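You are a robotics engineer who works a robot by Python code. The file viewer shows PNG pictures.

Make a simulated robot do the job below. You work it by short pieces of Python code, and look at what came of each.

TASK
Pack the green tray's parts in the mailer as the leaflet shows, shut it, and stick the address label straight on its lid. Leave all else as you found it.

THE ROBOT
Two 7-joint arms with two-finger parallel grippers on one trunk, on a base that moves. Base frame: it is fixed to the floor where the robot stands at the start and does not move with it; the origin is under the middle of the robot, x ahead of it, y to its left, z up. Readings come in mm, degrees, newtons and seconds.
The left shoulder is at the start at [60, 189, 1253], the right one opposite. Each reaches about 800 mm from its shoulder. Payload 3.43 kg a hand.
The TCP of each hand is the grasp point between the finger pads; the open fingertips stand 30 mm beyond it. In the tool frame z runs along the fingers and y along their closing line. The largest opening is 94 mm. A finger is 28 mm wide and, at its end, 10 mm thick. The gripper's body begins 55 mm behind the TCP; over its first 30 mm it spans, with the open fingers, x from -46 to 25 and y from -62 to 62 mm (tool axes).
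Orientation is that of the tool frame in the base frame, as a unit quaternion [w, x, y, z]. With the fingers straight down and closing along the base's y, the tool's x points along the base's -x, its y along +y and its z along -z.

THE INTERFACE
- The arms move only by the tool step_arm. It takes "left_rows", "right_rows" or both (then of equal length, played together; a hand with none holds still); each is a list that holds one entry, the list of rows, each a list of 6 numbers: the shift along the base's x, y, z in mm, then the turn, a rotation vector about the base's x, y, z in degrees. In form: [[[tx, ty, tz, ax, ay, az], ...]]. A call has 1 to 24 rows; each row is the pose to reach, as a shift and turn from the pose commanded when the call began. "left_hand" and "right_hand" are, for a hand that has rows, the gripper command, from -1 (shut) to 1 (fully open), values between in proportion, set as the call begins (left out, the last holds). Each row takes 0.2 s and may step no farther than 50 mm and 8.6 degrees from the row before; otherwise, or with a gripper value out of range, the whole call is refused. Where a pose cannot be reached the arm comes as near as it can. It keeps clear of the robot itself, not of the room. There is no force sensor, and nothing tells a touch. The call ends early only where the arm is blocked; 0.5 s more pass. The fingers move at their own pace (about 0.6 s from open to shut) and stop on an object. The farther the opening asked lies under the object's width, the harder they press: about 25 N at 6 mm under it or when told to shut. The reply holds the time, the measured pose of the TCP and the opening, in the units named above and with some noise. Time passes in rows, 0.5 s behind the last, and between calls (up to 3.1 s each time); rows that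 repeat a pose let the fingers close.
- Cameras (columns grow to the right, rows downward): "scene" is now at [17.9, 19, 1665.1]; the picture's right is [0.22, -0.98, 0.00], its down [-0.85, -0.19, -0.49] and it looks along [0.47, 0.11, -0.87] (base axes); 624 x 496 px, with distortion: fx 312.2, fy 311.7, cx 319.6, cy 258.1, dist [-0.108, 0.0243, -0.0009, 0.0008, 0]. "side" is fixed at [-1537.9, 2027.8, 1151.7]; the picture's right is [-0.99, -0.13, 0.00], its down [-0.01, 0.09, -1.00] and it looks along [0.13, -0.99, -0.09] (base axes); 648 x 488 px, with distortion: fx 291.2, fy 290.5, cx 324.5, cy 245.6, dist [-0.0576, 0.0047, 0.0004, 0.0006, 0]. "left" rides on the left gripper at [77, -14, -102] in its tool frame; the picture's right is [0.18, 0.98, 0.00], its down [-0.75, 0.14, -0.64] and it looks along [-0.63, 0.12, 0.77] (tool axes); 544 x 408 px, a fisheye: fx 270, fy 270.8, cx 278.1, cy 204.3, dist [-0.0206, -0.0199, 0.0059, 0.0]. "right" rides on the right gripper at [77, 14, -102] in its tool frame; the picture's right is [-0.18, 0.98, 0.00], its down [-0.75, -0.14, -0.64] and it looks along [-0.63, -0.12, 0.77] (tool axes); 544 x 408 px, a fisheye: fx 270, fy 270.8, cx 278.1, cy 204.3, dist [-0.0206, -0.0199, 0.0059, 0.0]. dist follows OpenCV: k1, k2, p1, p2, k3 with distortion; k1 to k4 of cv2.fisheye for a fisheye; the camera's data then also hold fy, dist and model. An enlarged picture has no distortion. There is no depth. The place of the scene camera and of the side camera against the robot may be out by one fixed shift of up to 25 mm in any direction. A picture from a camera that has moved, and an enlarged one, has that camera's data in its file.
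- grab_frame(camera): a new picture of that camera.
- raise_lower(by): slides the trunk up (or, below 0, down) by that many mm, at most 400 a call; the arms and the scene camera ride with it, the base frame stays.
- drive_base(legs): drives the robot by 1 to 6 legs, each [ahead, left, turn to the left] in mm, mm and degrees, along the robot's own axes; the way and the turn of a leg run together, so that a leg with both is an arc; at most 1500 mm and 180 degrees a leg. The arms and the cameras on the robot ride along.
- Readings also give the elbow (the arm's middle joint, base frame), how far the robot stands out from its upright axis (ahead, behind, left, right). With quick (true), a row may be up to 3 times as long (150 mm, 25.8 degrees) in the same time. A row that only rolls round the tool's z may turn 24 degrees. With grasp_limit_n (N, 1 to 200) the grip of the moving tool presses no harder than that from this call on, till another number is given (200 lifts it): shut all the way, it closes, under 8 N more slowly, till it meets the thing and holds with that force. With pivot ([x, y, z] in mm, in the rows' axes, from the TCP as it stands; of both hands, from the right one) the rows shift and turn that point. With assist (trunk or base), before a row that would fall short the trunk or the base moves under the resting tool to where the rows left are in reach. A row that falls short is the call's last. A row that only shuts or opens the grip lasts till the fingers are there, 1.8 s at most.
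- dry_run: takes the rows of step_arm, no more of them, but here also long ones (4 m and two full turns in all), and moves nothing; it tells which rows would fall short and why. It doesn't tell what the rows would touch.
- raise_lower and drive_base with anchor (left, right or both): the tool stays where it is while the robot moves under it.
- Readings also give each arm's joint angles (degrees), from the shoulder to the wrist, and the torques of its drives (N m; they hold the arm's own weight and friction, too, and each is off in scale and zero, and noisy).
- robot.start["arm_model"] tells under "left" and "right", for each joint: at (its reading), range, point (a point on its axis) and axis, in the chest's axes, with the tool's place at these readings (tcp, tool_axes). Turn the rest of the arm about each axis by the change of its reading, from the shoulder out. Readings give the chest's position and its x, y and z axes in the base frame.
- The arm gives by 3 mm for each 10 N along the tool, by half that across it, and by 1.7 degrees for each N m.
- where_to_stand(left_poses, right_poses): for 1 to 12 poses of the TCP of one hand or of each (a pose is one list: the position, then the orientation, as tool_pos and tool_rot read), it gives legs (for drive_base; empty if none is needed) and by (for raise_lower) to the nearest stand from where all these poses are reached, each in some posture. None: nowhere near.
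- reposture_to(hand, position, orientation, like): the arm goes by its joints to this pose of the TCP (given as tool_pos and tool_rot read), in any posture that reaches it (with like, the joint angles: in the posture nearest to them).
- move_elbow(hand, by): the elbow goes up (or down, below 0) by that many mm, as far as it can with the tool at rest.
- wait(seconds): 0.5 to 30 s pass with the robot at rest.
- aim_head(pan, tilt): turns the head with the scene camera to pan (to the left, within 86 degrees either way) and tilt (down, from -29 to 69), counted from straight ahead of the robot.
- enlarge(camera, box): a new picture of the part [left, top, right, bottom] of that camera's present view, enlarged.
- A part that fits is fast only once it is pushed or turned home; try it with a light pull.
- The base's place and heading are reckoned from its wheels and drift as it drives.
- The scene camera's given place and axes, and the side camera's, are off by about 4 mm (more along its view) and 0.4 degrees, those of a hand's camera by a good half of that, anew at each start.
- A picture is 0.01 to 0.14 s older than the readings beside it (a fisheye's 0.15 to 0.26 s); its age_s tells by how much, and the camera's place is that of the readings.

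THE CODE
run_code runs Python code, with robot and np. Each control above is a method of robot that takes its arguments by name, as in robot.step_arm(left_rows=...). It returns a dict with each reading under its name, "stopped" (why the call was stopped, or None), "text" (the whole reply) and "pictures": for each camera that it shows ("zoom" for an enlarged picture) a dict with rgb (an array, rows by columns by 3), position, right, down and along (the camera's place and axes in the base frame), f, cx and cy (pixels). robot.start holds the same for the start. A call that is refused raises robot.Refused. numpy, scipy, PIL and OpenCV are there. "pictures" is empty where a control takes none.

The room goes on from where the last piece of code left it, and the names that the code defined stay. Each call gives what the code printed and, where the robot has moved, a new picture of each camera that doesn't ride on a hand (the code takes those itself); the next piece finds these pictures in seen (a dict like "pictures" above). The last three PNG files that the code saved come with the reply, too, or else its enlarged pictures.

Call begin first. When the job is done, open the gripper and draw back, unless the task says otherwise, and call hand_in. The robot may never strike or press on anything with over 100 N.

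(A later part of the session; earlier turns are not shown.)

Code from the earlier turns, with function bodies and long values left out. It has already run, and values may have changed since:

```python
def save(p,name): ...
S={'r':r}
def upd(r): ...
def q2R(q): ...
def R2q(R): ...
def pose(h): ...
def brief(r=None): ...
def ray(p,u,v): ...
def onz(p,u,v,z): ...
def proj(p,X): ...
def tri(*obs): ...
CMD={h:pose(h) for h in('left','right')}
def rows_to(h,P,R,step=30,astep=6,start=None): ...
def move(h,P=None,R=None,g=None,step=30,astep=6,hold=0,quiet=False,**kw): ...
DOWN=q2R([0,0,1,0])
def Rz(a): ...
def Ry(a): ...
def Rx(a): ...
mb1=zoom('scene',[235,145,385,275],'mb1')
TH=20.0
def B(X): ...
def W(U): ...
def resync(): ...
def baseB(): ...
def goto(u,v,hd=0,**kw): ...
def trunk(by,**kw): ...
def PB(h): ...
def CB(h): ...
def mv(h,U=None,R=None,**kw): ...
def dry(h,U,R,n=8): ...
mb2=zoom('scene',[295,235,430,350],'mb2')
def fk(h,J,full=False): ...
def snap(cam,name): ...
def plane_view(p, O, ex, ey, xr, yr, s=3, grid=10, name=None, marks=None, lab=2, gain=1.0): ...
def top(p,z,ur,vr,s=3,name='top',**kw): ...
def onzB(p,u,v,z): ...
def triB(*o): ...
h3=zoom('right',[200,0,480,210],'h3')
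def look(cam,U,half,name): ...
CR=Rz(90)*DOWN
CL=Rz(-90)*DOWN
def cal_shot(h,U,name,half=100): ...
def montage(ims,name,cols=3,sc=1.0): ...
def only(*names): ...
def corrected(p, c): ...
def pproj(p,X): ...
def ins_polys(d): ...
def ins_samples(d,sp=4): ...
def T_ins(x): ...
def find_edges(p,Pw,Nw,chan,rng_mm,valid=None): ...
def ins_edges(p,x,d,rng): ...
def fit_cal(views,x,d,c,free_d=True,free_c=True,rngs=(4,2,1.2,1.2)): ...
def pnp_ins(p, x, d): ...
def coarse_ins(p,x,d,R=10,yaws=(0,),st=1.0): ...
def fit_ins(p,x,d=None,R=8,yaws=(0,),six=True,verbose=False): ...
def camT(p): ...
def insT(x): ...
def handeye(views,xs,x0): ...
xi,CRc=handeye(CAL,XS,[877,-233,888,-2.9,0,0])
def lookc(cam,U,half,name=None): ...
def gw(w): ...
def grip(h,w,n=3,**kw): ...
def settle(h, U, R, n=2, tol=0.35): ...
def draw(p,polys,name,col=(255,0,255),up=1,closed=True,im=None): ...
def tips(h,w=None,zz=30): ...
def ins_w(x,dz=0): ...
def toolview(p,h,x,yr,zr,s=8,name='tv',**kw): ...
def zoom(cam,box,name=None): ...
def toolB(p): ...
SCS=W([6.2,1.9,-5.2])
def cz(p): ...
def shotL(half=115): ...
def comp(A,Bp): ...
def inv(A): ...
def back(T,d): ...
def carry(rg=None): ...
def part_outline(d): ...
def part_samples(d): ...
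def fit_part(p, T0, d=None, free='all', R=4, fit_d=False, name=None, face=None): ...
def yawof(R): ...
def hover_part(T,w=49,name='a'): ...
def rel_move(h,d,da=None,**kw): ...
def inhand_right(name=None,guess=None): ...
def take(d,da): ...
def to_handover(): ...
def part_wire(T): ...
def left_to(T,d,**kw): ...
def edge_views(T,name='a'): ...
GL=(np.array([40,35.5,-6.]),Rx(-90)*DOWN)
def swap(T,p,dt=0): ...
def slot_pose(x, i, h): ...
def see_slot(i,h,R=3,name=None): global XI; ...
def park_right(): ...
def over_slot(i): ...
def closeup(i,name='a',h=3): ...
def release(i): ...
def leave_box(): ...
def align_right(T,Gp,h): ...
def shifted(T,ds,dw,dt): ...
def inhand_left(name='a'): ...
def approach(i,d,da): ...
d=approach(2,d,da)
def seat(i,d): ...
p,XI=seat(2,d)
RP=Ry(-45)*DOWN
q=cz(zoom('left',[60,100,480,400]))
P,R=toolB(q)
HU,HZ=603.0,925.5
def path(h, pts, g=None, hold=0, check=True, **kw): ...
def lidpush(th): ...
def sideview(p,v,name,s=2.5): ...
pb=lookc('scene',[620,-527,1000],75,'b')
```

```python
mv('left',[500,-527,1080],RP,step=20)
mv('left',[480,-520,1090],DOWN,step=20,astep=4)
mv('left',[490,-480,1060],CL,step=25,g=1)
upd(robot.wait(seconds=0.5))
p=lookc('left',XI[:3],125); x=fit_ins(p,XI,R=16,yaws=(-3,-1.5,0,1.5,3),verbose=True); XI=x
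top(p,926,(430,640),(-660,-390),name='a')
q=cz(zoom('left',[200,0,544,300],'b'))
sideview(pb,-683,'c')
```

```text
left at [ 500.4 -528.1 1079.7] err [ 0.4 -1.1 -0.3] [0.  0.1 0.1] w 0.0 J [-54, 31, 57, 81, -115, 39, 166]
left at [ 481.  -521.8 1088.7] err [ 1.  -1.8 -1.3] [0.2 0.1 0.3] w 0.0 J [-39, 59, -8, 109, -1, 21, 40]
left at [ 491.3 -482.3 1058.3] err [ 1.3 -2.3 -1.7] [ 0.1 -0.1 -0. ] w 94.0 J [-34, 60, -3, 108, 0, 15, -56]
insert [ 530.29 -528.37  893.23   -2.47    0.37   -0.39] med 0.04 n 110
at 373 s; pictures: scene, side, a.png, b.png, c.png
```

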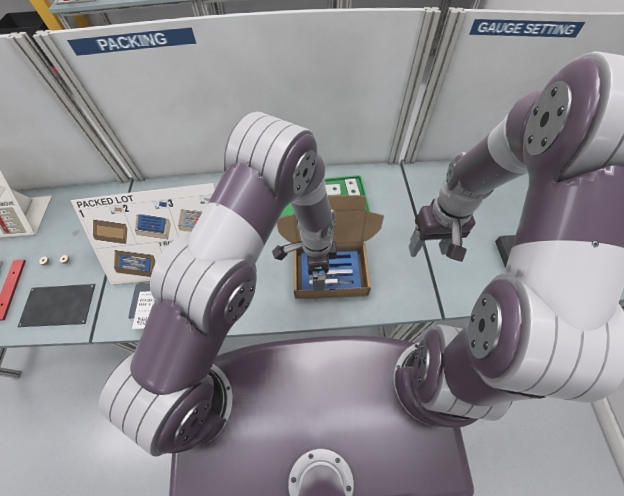

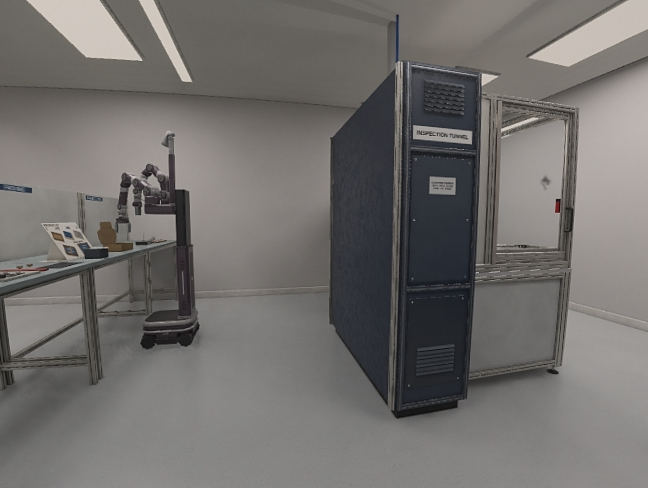

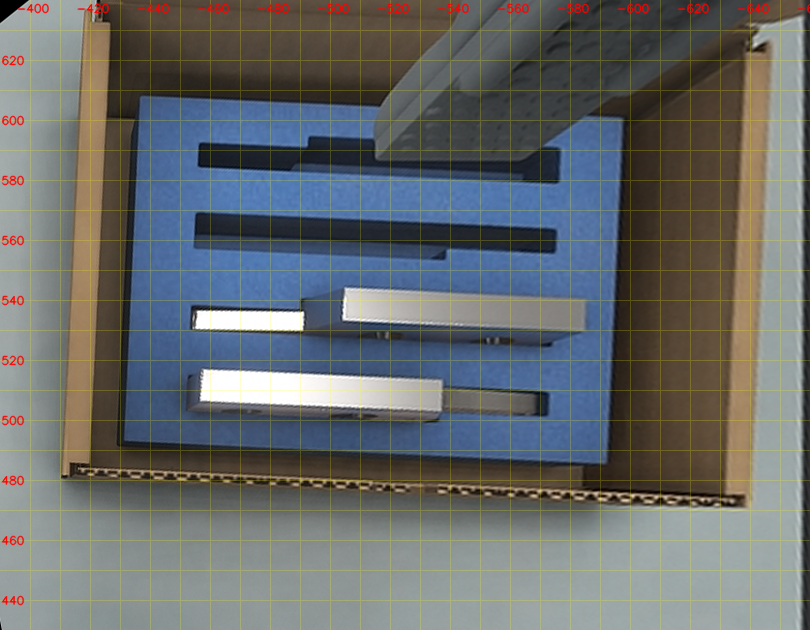

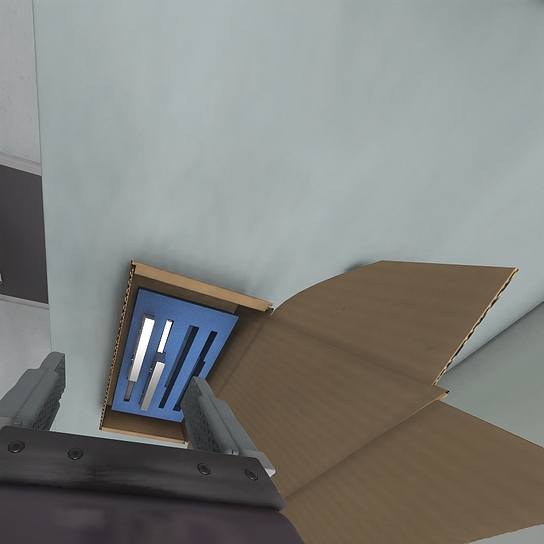

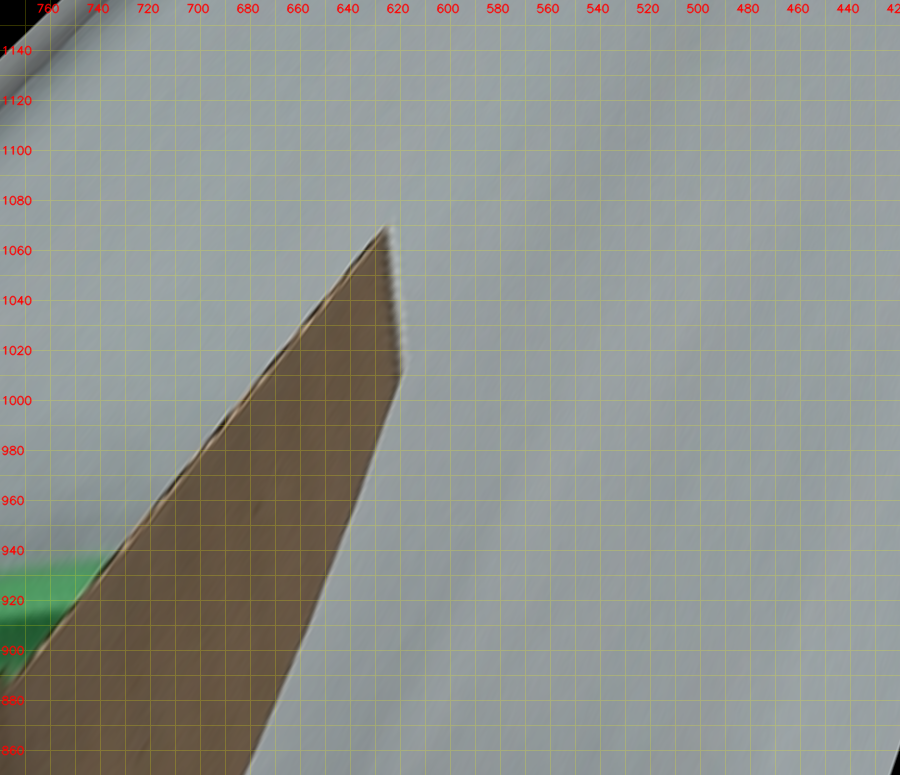

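```python
XI=fit_ins(p,[559,-528,893,-2.4,0,0],R=5,verbose=True)
m2=dict(mb2,position=np.array(mb2['position'])+SCS)
plane_view(m2,[601.5,0,0],[0,1,0],[0,0,1],(-355,-700),(1145,905),s=3,name='a',gain=1.4)
m1=dict(mb1,position=np.array(mb1['position'])+SCS)
plane_view(m1,[601.5,0,0],[0,1,0],[0,0,1],(-355,-700),(1145,905),s=3,name='b',gain=1.4)
plane_view(corrected(h3,CRc),[601.5,0,0],[0,1,0],[0,0,1],(-355,-700),(1145,905),s=3,name='c',gain=1.8)
```

```text
insert [ 556.88 -529.58  892.86   -2.65    0.06    0.01] med 0.086 n 262
at 373 s; pictures: a.png, b.png, c.png
```

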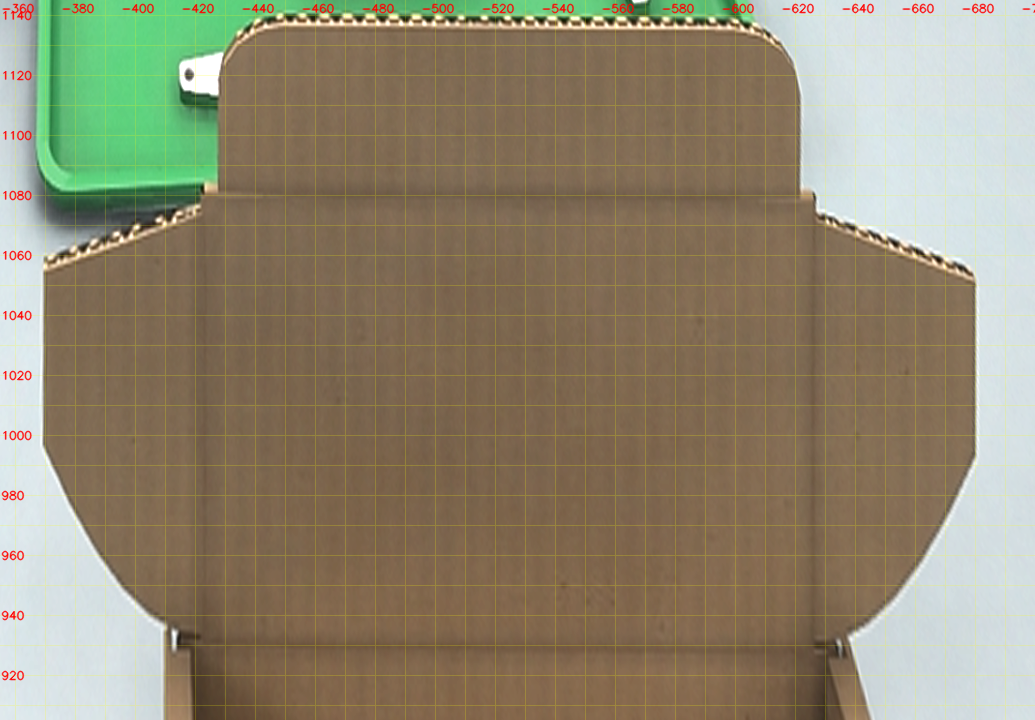

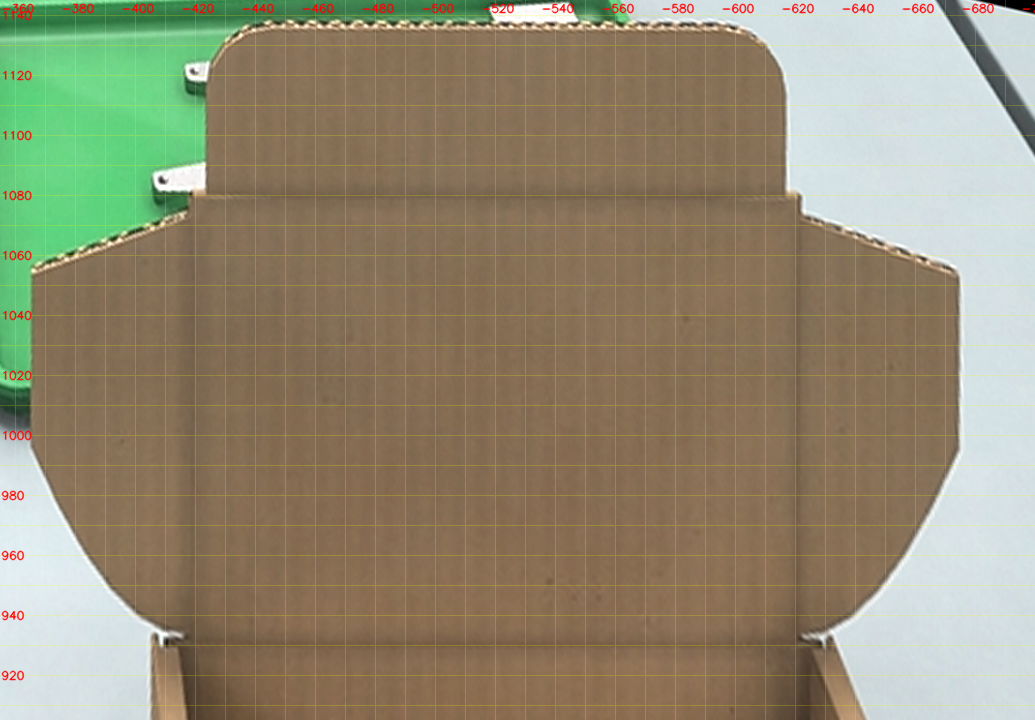

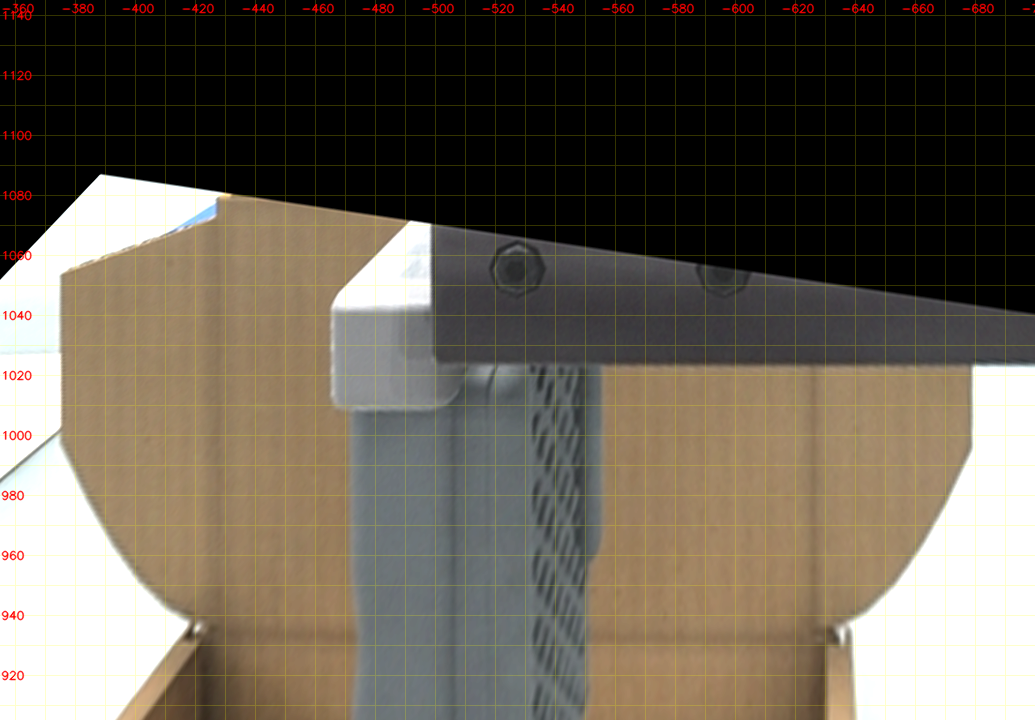

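```python
BX=np.array([553,-528.5,-2.6])
def boxT(b=None):
    b=BX if b is None else b; return (np.array([b[0],b[1],0.]),Rz(b[2]))
RIM=926.5;HZ=929.0;HA=75.5;LL=149.0;LW=101.5
WING=[(0,3),(10,5),(20,12),(28,22),(38,38),(46,53),(53.5,67),(53.5,124),(0,144)]
TUCK=[(0,96.5),(37,96.5),(47,94),(54,87),(57,77),(57,-77),(54,-87),(47,-94),(37,-96.5),(0,-96.5)]
def lidT(th,b=None):
    # lid frame: z along the lid from the hinge, x out of its outer face, y left; th = lean back from upright
    return comp(boxT(b),(np.array([HA,0,HZ]),Ry(th)))
def wing_pts(th,ph,s,b=None,P=WING):
    T=lidT(th,b); c,sn=np.cos(np.radians(ph)),np.sin(np.radians(ph))
    return T[1].apply([[-e*sn,s*(LW+e*c),r] for e,r in P])+T[0]
def tuck_pts(th,ph,b=None,P=TUCK):
    T=lidT(th,b); c,sn=np.cos(np.radians(ph)),np.sin(np.radians(ph))
    return T[1].apply([[-e*sn,y,LL+e*c] for e,y in P])+T[0]
def box_wire(th,wl=0,wr=0,tk=0,b=None):
    T=boxT(b);L=lidT(th,b)
    return [T[1].apply([[77,114,RIM],[-77,114,RIM],[-77,-114,RIM],[77,-114,RIM]])+T[0],T[1].apply([[73.5,105,RIM],[-73.5,105,RIM],[-73.5,-105,RIM],[73.5,-105,RIM]])+T[0],
            L[1].apply([[0,LW,0],[0,LW,LL],[0,-LW,LL],[0,-LW,0]])+L[0],wing_pts(th,wl,1,b),wing_pts(th,wr,-1,b),tuck_pts(th,tk,b)]
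draw(q,box_wire(10),'a',up=1.5)
mv('left',[470,-400,1150],DOWN,step=30,g=-1)
GW=(np.array([-25,-109.5,934.5]),DOWN); g=comp(boxT(),GW)
mv('right',g[0]+[-10,0,130],g[1],g=gw(26),step=30)
mv('right',g[0]+[0,0,40],g[1],step=20)
upd(robot.wait(seconds=0.5))
pr=cz(zoom('right',[120,0,440,240])); draw(pr,box_wire(10)+tips('right'),'b',up=1.5)
ps=lookc('scene',[620,-527,1000],75); draw(ps,box_wire(10),'c',up=1.5)
```

```text
left at [ 472.5 -399.4 1148.6] err [ 2.5  0.6 -1.4] [ 0.1 -0.2 -0.1] w 0.0 J [-24, 39, 0, 125, 0, 16, 25]
right at [ 517.3 -639.3 1064.4] err [ 4.2 -2.5 -0.1] [0.  0.  0.2] w 26.5 J [0, 33, 42, 91, 0, 15, 3]
right at [ 527.7 -636.5  976.3] err [4.7 0.3 1.8] [-0.  -0.1  0.1] w 26.5 J [0, 50, 42, 78, 0, 10, 3]
at 381 s; pictures: scene, side, a.png, b.png, c.png
```

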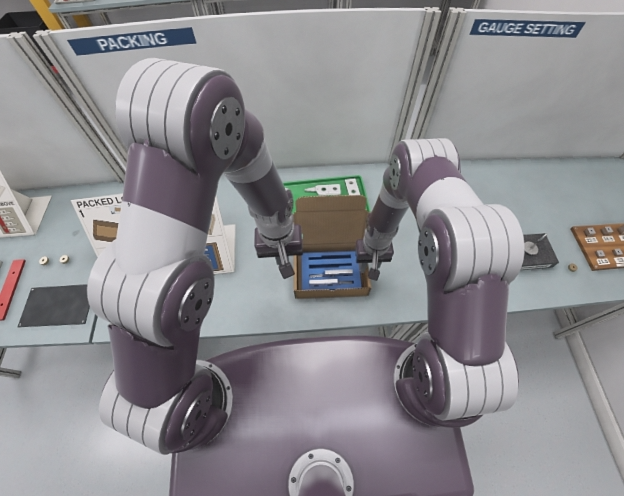

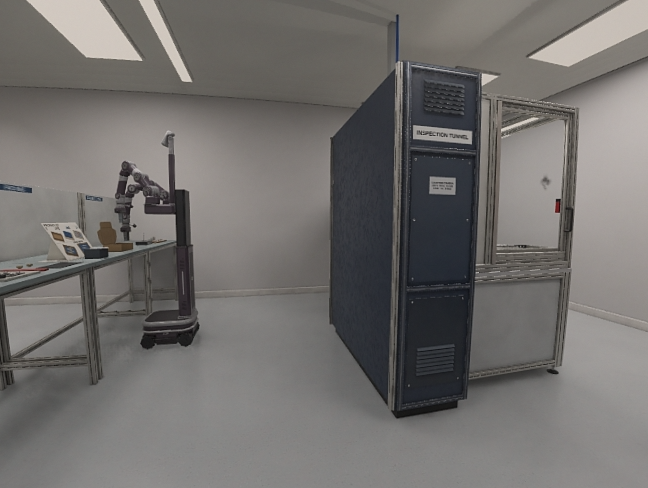

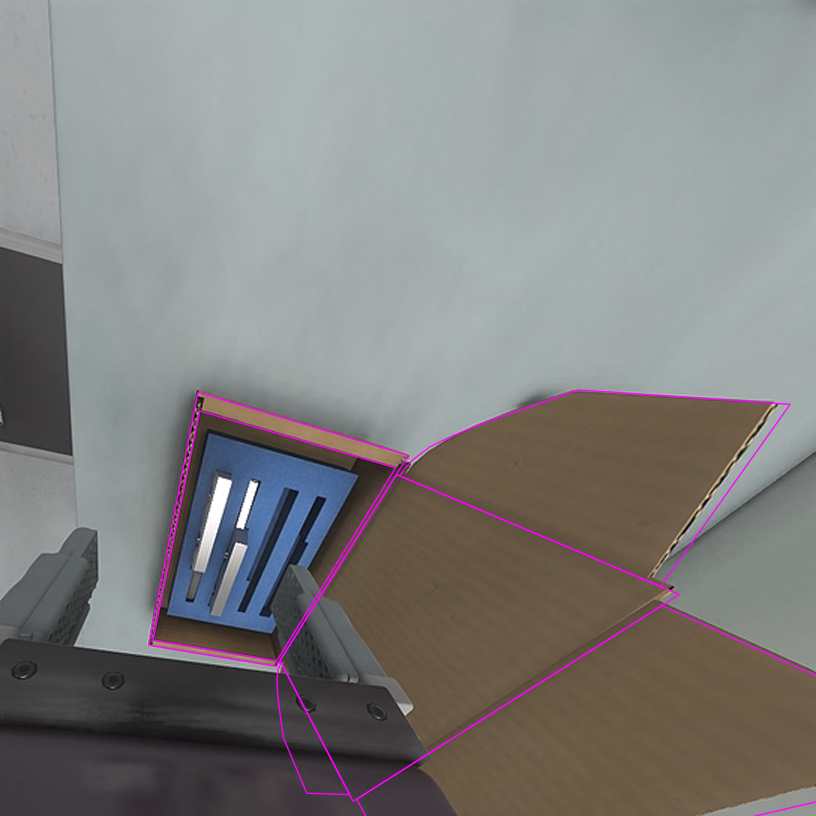

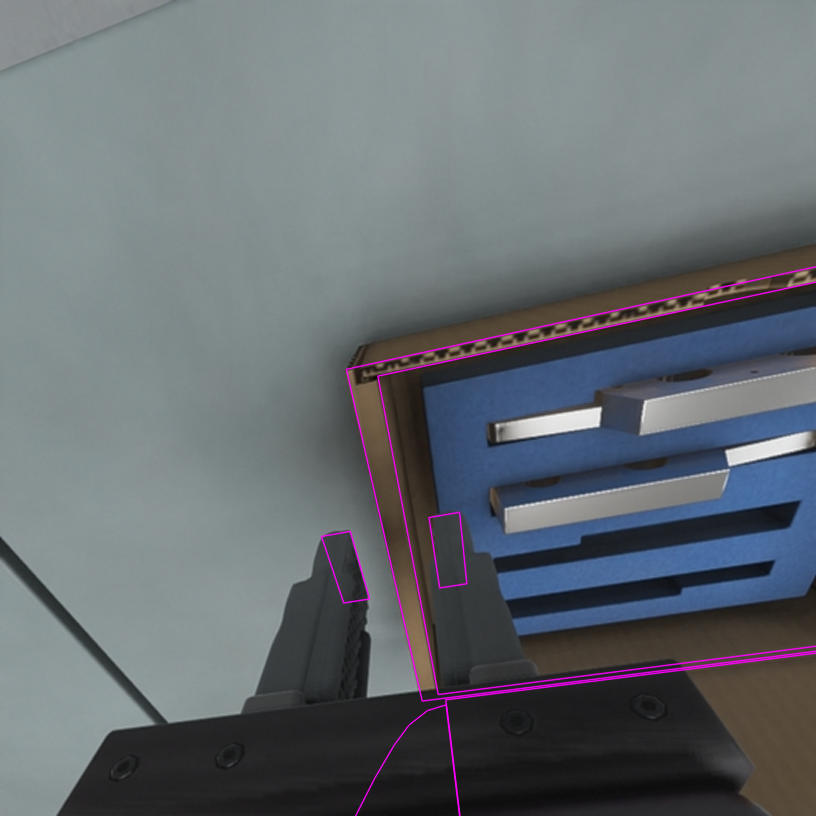

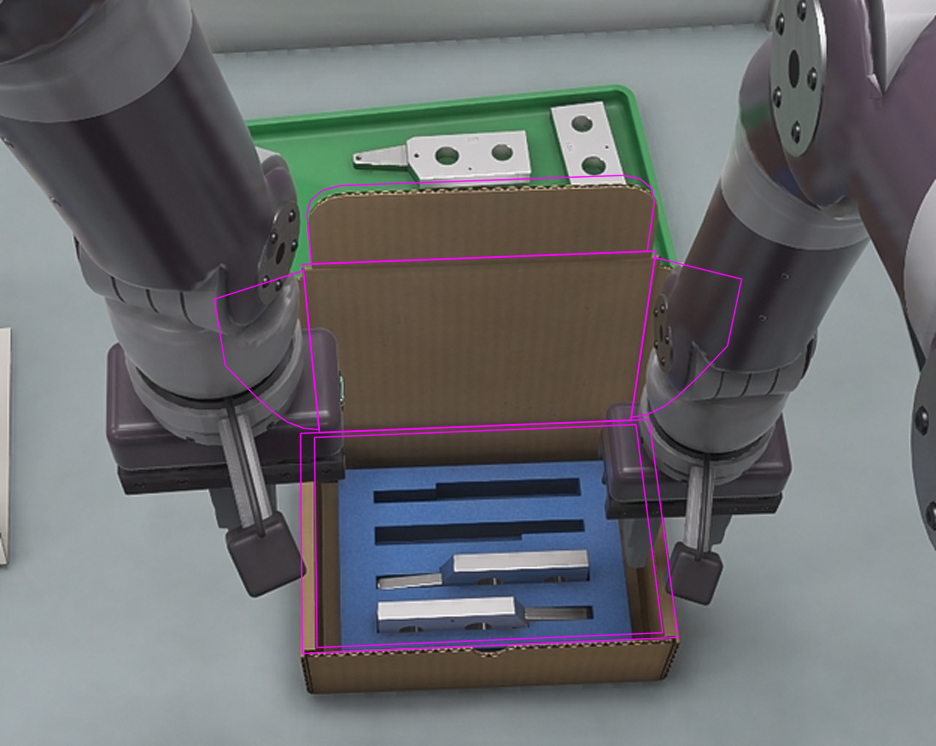

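```python
rel_move('right',[0,0,-41],step=8)
grip('right',0,n=5,grasp_limit_n=20)
P,R=PB('right'); Gh=comp(inv(boxT()),(P,R)); print(Gh[0])
BXn=np.array([527,-527,0.]); t=comp(boxT(BXn),Gh)
rel_move('right',t[0]-P,(t[1]*R.inv()).as_rotvec(degrees=True),step=4,astep=0.5)
upd(robot.wait(seconds=0.5))
pr=cz(zoom('right',[120,0,480,240])); XI=fit_ins(pr,[531,-528,893,0,0,0],R=6,verbose=True)
BX=BXn; draw(pr,box_wire(8),'b',up=1.5)
ps=lookc('scene',[620,-527,1000],75); draw(ps,box_wire(8),'c',up=1.5)
```

```text
right at [ 527.6 -636.8  932.3] err [ 4.6 -0.  -1.2] [-0.  -0.1  0.1] w 26.5 J [0, 58, 41, 72, 0, 8, 3]
right width 8.7 None
[ -20.48812113 -109.49317701  932.3       ]
right at [ 506.5 -636.9  933.9] err [ 4.5 -0.6  0.4] [ 0.2 -0.  -0.4] w 8.7 J [0, 56, 44, 75, 4, 5, -3]
insert [ 530.35 -525.57  893.85   -0.68    0.01   -0.  ] med 0.102 n 225
at 387 s; pictures: scene, side, b.png, c.png
```

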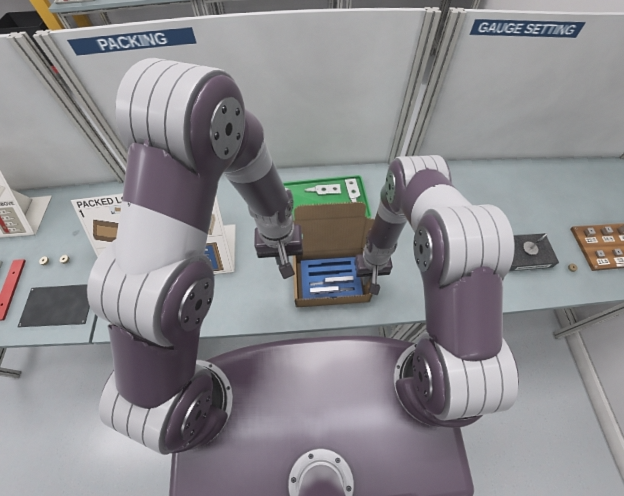

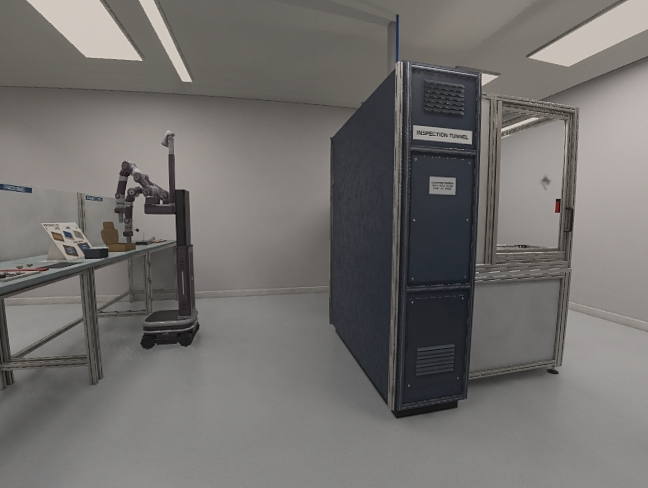

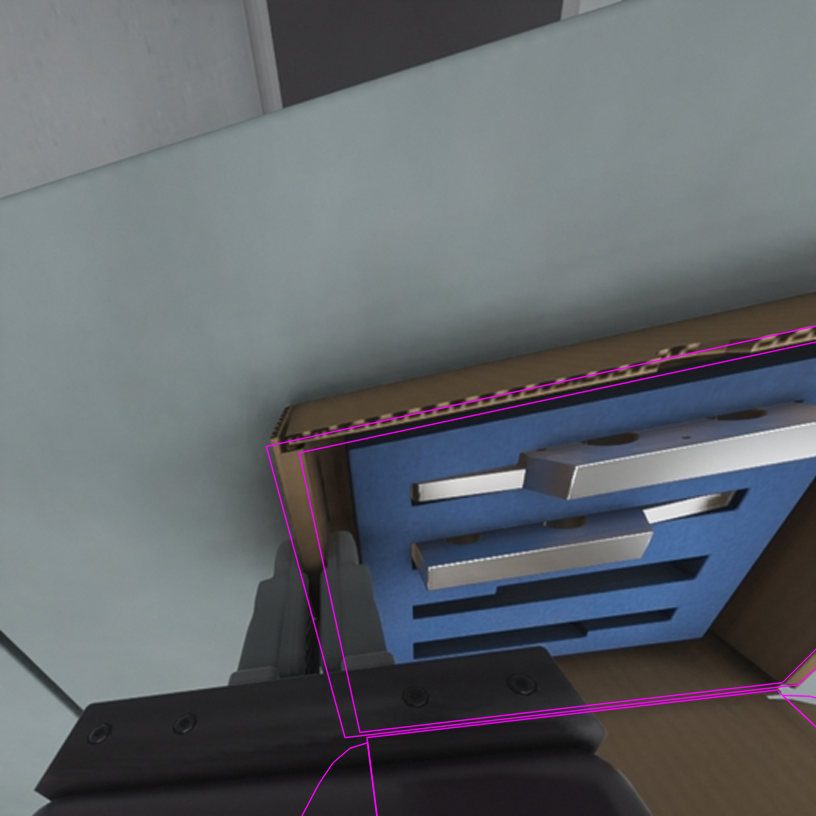

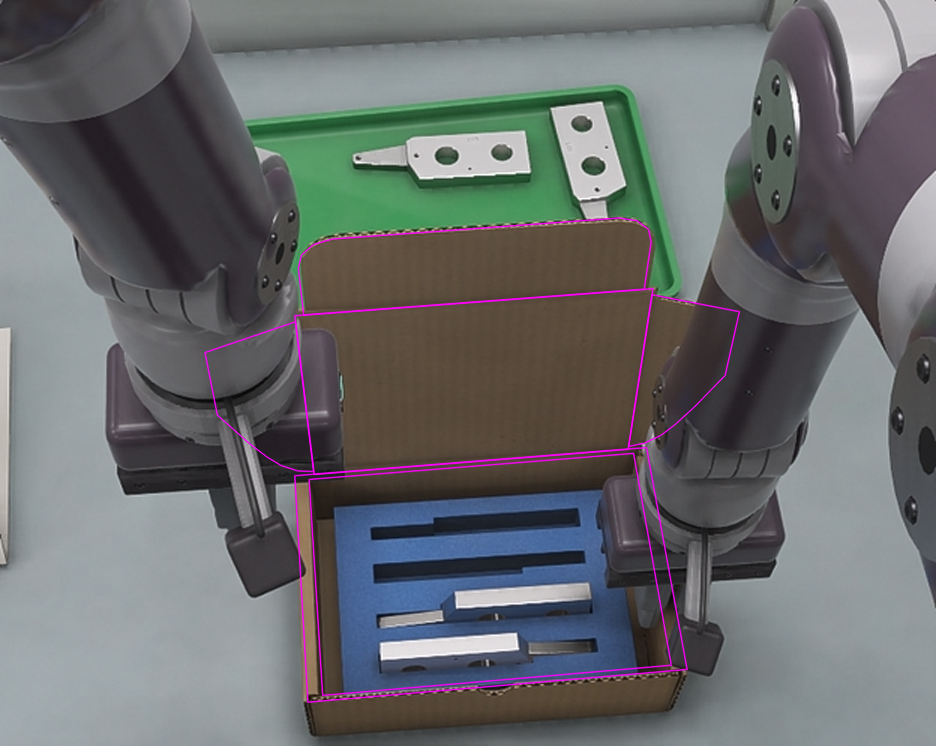

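```python
BX=np.array([526.5,-526,-0.5])
RP=Ry(-30)*DOWN
def lidpush(th,r=118,y=35):
    L=lidT(th); return L[0]+L[1].apply([-2,y,r])-RP.apply([-11,0,29])
mv('left',[520,-480,1110],RP,step=20,astep=4)
mv('left',lidpush(0),RP,step=15)
path('left',[(lidpush(t),RP) for t in np.arange(3,61,3)])
ps=lookc('scene',[640,-527,1000],80); draw(ps,box_wire(60),'a',up=1.3)
path('left',[(lidpush(t),RP) for t in np.arange(56,-1,-4)])
mv('left',[520,-440,1110],RP,step=25)
mv('left',[470,-380,1150],DOWN,step=25,astep=4)
upd(robot.wait(seconds=1))
ps=lookc('scene',[640,-527,1000],80); draw(ps,box_wire(35),'b',up=1.3)
zoom('side',[95,205,165,265],'c')
```

```text
left at [ 521.1 -480.4 1109.2] err [ 1.1 -0.4 -0.8] [ 0.2 -0.1  0.1] w 0.0 J [-41, 10, 75, 70, -86, 19, 122]
left at [ 577.2 -492.5 1067.1] err [ 0.9 -0.9  0.5] [ 0.2 -0.2  0.1] w 0.0 J [-37, 31, 64, 59, -86, 18, 119]
left at [ 680.3 -495.1 1009.4] err [ 0.8 -2.6  0.1] [ 0.2 -0.2  0.1] w 0.0 J [-29, 66, 31, 51, -70, 16, 95]
left at [ 578.8 -493.4 1067.2] err [ 2.5 -1.8  0.6] [ 0.1 -0.1  0.1] w 0.0 J [-37, 30, 67, 56, -84, 18, 116]
left at [ 520.8 -441.1 1108.1] err [ 0.8 -1.1 -1.9] [ 0.1 -0.1  0.1] w 0.0 J [-35, 1, 86, 68, -91, 17, 122]
left at [ 471.1 -379.7 1149.2] err [ 1.1  0.3 -0.8] [ 0.1 -0.  -0.1] w 0.0 J [-21, 38, 4, 124, 0, 14, 22]
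at 404 s; pictures: scene, side, a.png, b.png, c.png
```

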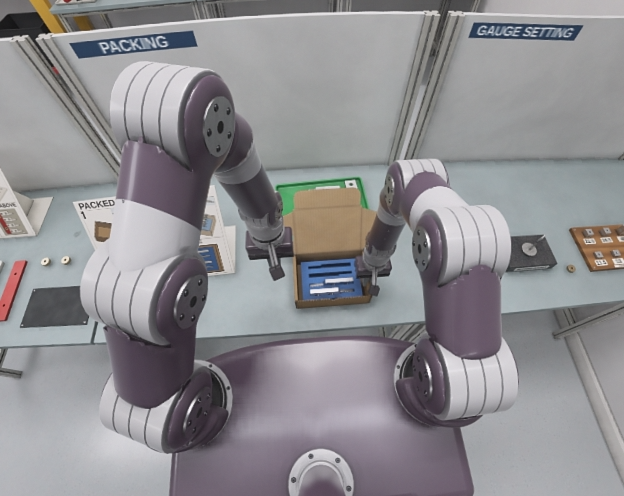

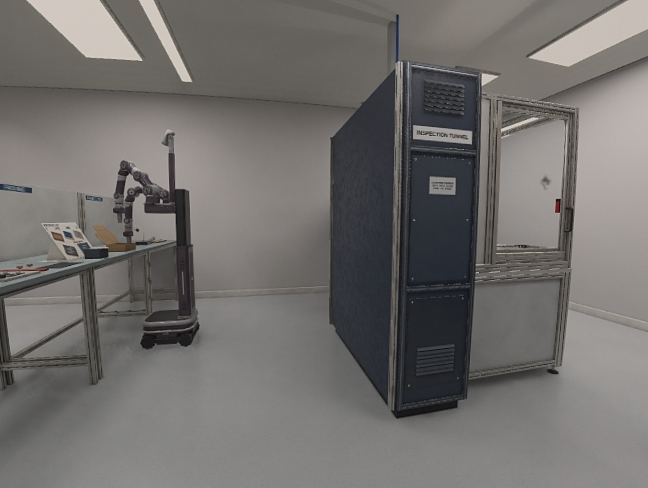

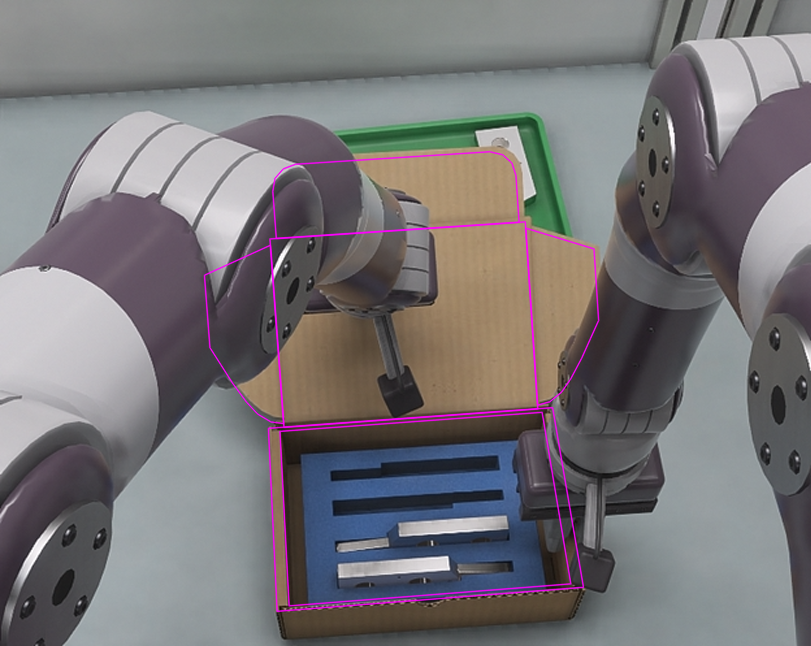

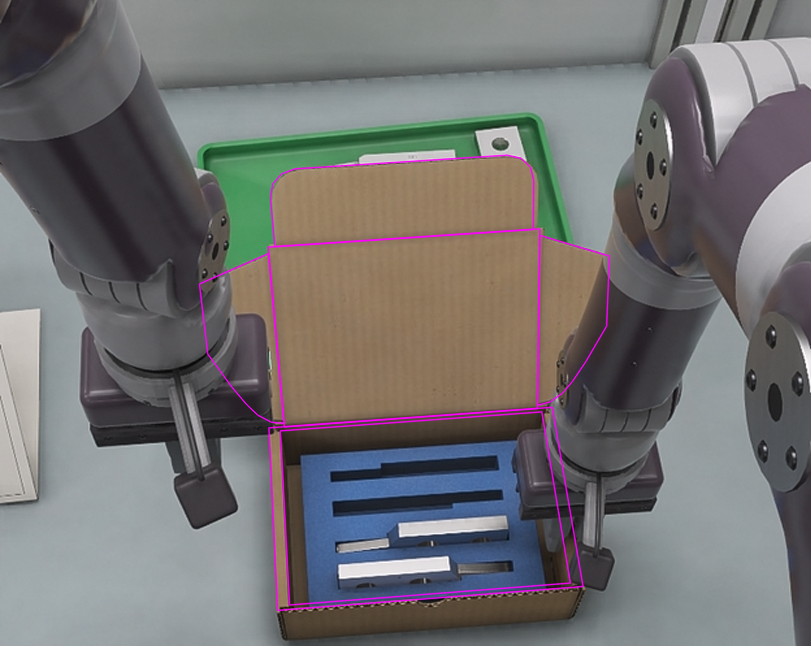

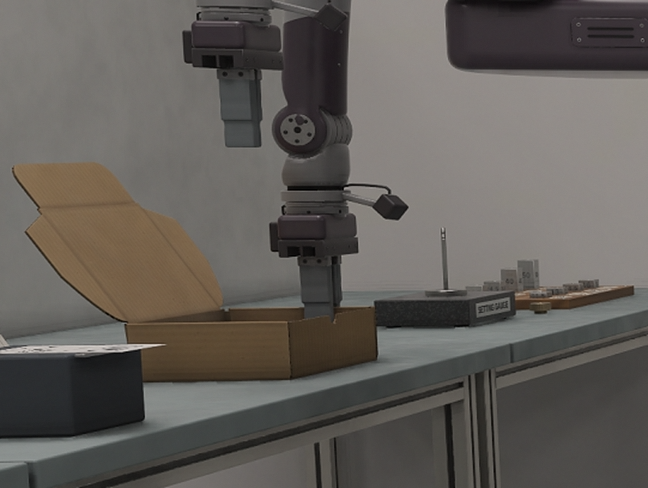

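```python
grip('right',26,n=4,grasp_limit_n=200)
rel_move('right',[0,0,50],step=10)
mv('right',[480,-630,1120],DOWN,step=30)
u,v,_=baseB()
mv('left',[u+330,v+230,1270],DOWN,step=40)
mv('right',[u+350,v-170,1265],CR,step=35,g=1)
goto(352,-420)
mv('right',[850,-570,1230],CR,step=35)
mv('right',[895,-530,1030],CR,step=30)
upd(robot.wait(seconds=0.5))
p=lookc('right',[900,-550,877],125)
T1=fit_part(p,(np.array([900.5,-600,878]),Rz(89.3)),free='z',R=9)
Tn,d,da=hover_part(T1,name='b')
```

```text
right width 25.8 None
right at [ 506.7 -638.7  983.7] err [ 4.7 -2.4  0.2] [0.4 0.1 0. ] w 25.8 J [0, 48, 44, 81, 2, 7, -3]
right at [ 483.  -632.5 1119.4] err [ 3.  -2.5 -0.6] [ 0.3 -0.1  0. ] w 25.8 J [-1, 21, 42, 102, 1, 15, 0]
left at [ 432.7 -219.5 1270.1] err [ 0.  -1.6  0.1] [ 0.2 -0.  -0.1] w 0.0 J [9, 13, -1, 138, 0, 30, -8]
right at [ 457.2 -619.4 1263.2] err [ 4.5 -1.5 -1.8] [ 0.1 -0.1  0. ] w 93.7 J [-4, -2, 31, 114, 0, 36, -87]
base [ 349.5 -421.2   -0.4] stopped None out [418.0, 263.0, 279.0, 273.0]
right at [ 844.9 -571.4 1228.3] err [-5.1 -1.4 -1.7] [0.  0.2 0.2] w 93.7 J [-6, 27, 24, 83, 0, 46, -85]
right at [ 892.4 -529.8 1030.1] err [-2.6  0.2  0.1] [0.1 0.3 0.2] w 93.7 J [-10, 63, 23, 58, 0, 36, -80]
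part [ 902.2  -603.14  880.27] eul [ 0.    0.   89.19] med 0.023 n 125 
right at [ 899.8 -529.7  968.8] err [-3.5 -1.6  0.3] [-0.   0.3  0.1] w 48.8 J [-10, 77, 20, 47, 0, 36, -79]
right at [ 901.9 -528.9  922.7] err [-1.3 -0.7 -0.8] [-0.1  0.1  0.1] w 48.8 J [-10, 88, 15, 39, 0, 38, -79]
part [ 901.   -604.72  877.75] eul [ 0.    0.   89.15] med 0.057 n 125 
to go [  1.35  -1.13 -24.78] [ 0.15 -0.23 -0.07]
at 423 s; pictures: scene, side, b.png
```

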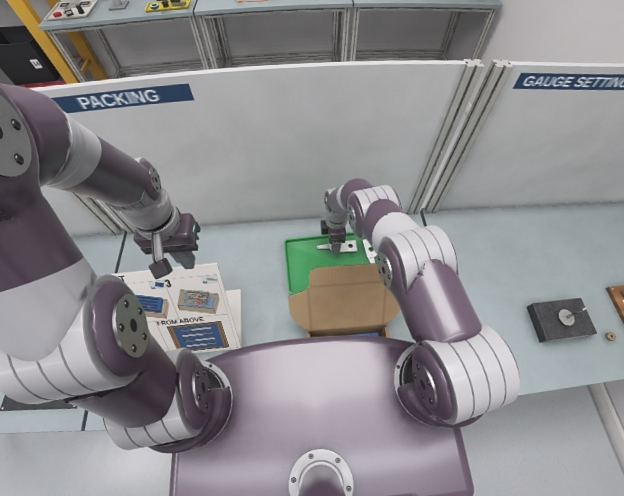

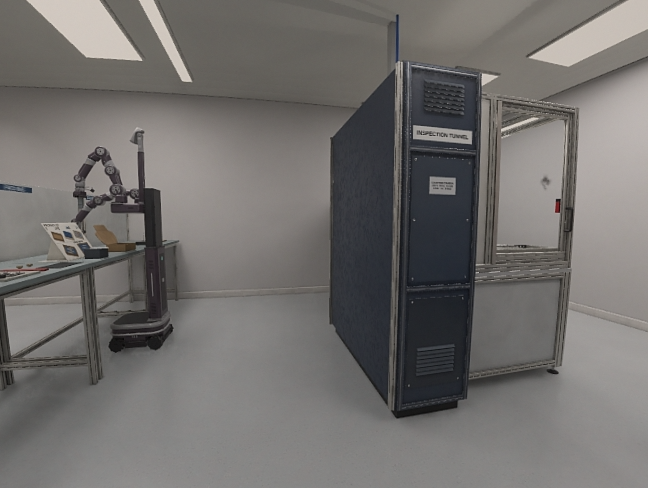

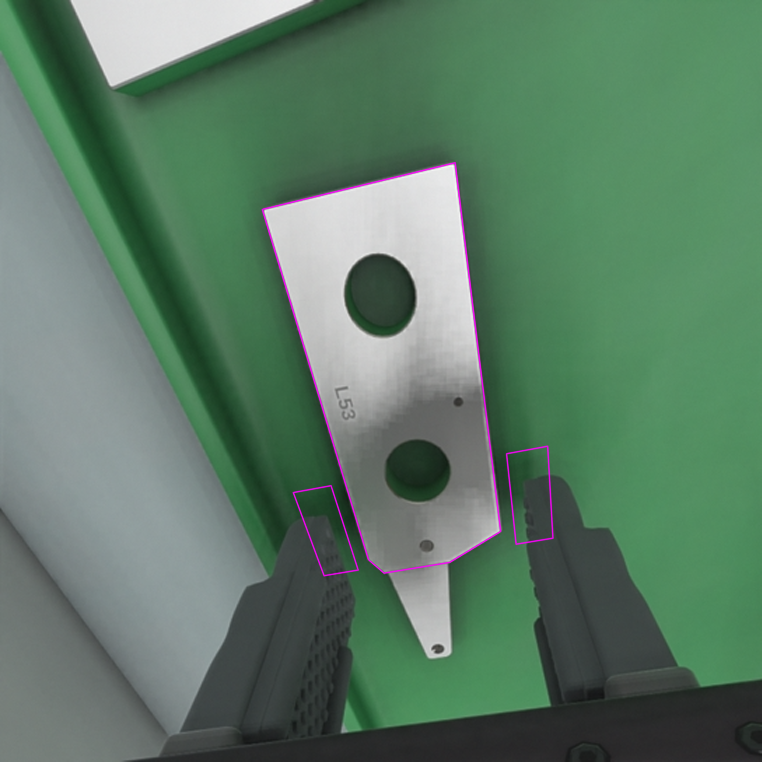

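```python
G=take(d,da)
assert 39<S['r']['right_gripper_width']<43
to_handover()
G2=inhand_right('b',inv(G))
Tp=comp(PB('right'),inv((G[0],DOWN)))
left_to(Tp,25,step=15); upd(robot.wait(seconds=0.5))
p=edge_views(Tp)
```

```text
right at [ 901.9 -530.4  924.1] err [-2.7 -1.2  0.6] [0.1 0.  0.1] w 48.8 J [-10, 87, 16, 39, 0, 37, -80]
right at [ 902.8 -531.7  898.9] err [-1.8 -2.5  0.2] [0.1 0.  0.1] w 48.8 J [-10, 95, 12, 34, 0, 39, -80]
part [ 900.77 -604.63  876.18] eul [-0.58 -0.35 89.3 ] med 0.06 n 125 
tool in part frame [74.49 -0.45 21.67] [ 0.29  0.03 -0.06]
right width 41.2 None
part [ 901.09 -605.31  876.03] eul [ 0.04 -0.25 89.24] med 0.056 n 118 
tool in part frame [74.17 -0.26 21.68] [-0.13 -0.05  0.03]
right at [ 901.4 -530.9  933.5] err [-3.2 -1.6 -0.2] [0.1 0.1 0.3] w 41.2 J [-10, 85, 17, 41, 0, 37, -80]
part [ 900.02 -603.22  912.82] eul [ 0.65  0.09 89.12] med 0.053 n 106 
tool in part frame [73.97  0.09 21.77] [-0.75 -0.35  0.14]
right at [ 848.2 -529.1  998.4] err [-1.8  0.2 -1.6] [0.1 0.1 0.3] w 41.2 J [-11, 59, 30, 64, 0, 25, -79]
right at [ 812.  -573.1 1151.6] err [-3.  -1.8  1.6] [-0.  -0.2 -0.2] w 41.2 J [-6, 29, 33, 87, 0, 31, -84]
right at [ 786.6 -582.7 1257.4] err [-3.4 -1.4  2.4] [-0.  -0.2 -0.2] w 41.2 J [-5, 13, 28, 96, 0, 42, -85]
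right at [ 696.6 -590.8 1259.7] err [-2.7  0.5 -0.3] [-0.1 -0.1 -0.2] w 41.2 J [-5, -3, 33, 114, 0, 35, -86]
base [ 101.1 -453.    -0.2] stopped None out [394.0, 244.0, 279.0, 269.0]
right at [ 472.  -598.8 1179. ] err [ 2.   1.2 -1. ] [ 0.2  0.1 -0.1] w 41.2 J [-8, 11, 39, 107, 1, 23, 7]
right at [ 477.5 -469.  1090.3] err [ 2.5  1.6 -0.3] [-0.3 -0.   0. ] w 41.2 J [-6, 21, 74, 71, 80, 46, -69]
left at [ 442.8 -376.1 1143.9] err [ 2.8  0.  -1.5] [-0.1  0.4 -0.2] w 30.0 J [7, 34, 26, 120, 83, 45, -90]
part [ 402.68 -453.79 1076.5 ] eul [46.48  0.42  0.25] med 0.046 n 67 
tool in part frame [74.14  0.14 21.02] [-1.62 -0.41  0.16]
left at [ 443.3 -407.5 1112.3] err [ 2.2 -0.7 -1.7] [ 0.1  0.  -0.4] w 30.0 J [1, 38, 31, 115, 93, 45, -96]
left tool in assumed part frame [38.74 60.79 -5.6 ] [-0.18 -0.14 -0.03]
at 450 s; pictures: scene, side, b.png, a.png
```

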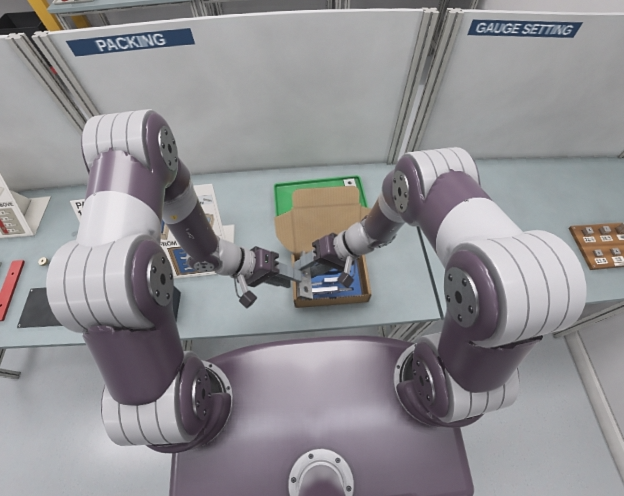

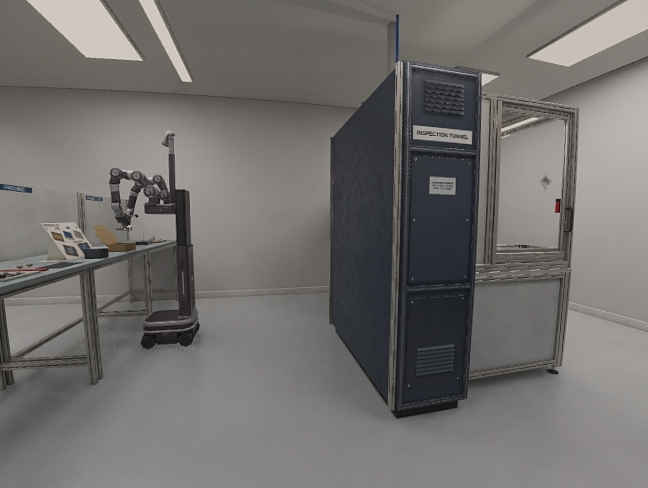

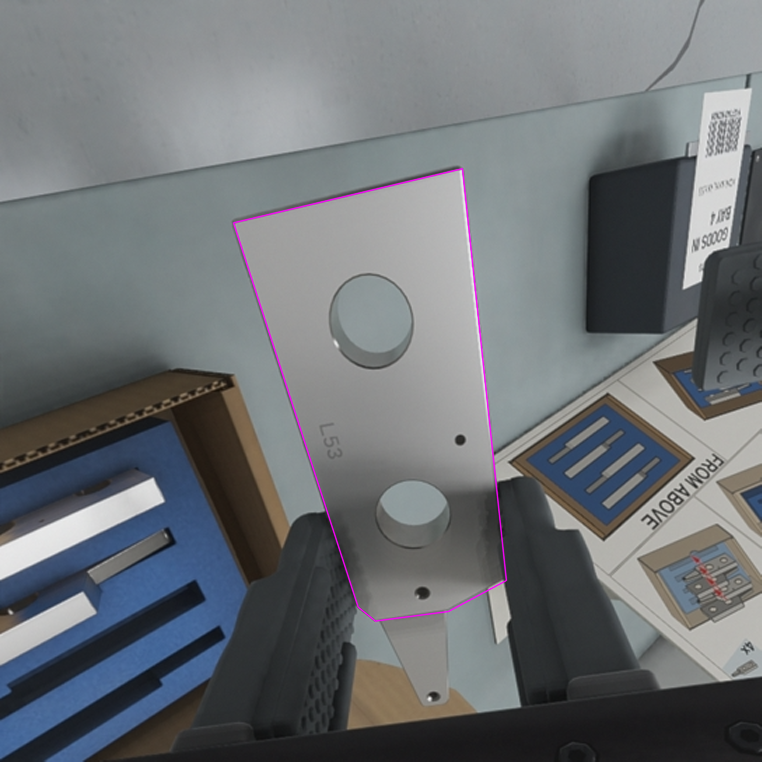

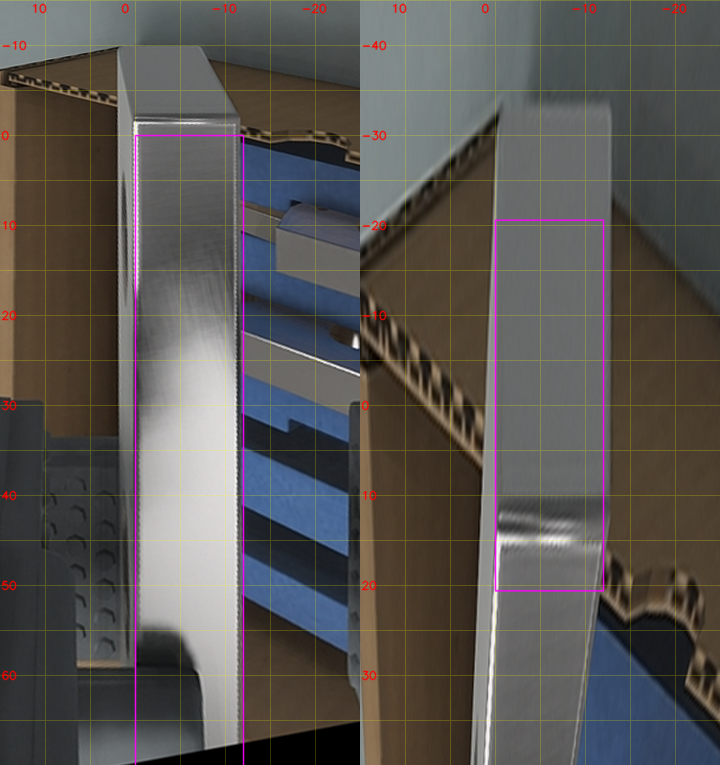

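```python
T2_=swap(shifted(Tp,-2.3,0,0.4),p)
GH=(np.array([40.2,36,-5.6]),GL[1])
inhand_left('b')
park_right(); over_slot(1)
mv('left',*comp(slot_pose(XI,1,45),GH),step=15)
d,da,p=see_slot(1,45,R=9,name='a')
```

```text
left at [ 442.9 -425.1 1094.8] err [ 2.8 -0.4 -1.4] [ 0.1  0.  -0.4] w 30.0 J [-2, 41, 33, 112, 98, 46, -98]
left width 11.2 None
right width 58.2 None
right at [ 476.7 -503.5 1121.9] err [ 1.7 -1.1 -0.5] [-0.1  0.1 -0. ] w 58.2 J [0, 14, 71, 78, 73, 48, -66]
right at [ 469.6 -608.1 1190.9] err [-0.4  1.9  0.9] [0.  0.1 0. ] w 58.2 J [-7, 6, 42, 106, 0, 27, 6]
right at [ 439.9 -720.8 1221.7] err [-0.1 -0.8  1.7] [0.2 0.2 0. ] w 58.2 J [15, -2, 40, 112, 0, 30, -16]
left at [ 473.1 -472.1 1120.5] err [ 3.1 -2.1  0.5] [ 0.   0.1 -0.3] w 11.2 J [-33, 53, -12, 122, 0, 17, 33]
left at [ 507.8 -499.7 1069.3] err [ 2.8 -0.5 -1.2] [-0.1  0.2  0.2] w 11.2 J [-34, 63, -9, 107, 1, 20, -57]
left at [ 546.9 -497.9  993.2] err [ 1.2  1.4 -2.3] [-0.1  0.2  0.2] w 11.2 J [-31, 78, -9, 90, 1, 21, -60]
insert [ 531.13 -528.95  892.96   -0.72    0.14    0.07] med 0.049 n 176
to go [-0.18 -4.74  0.63] [ 0.14 -0.26 -0.21]
at 468 s; pictures: scene, side, b.png, a.png
```

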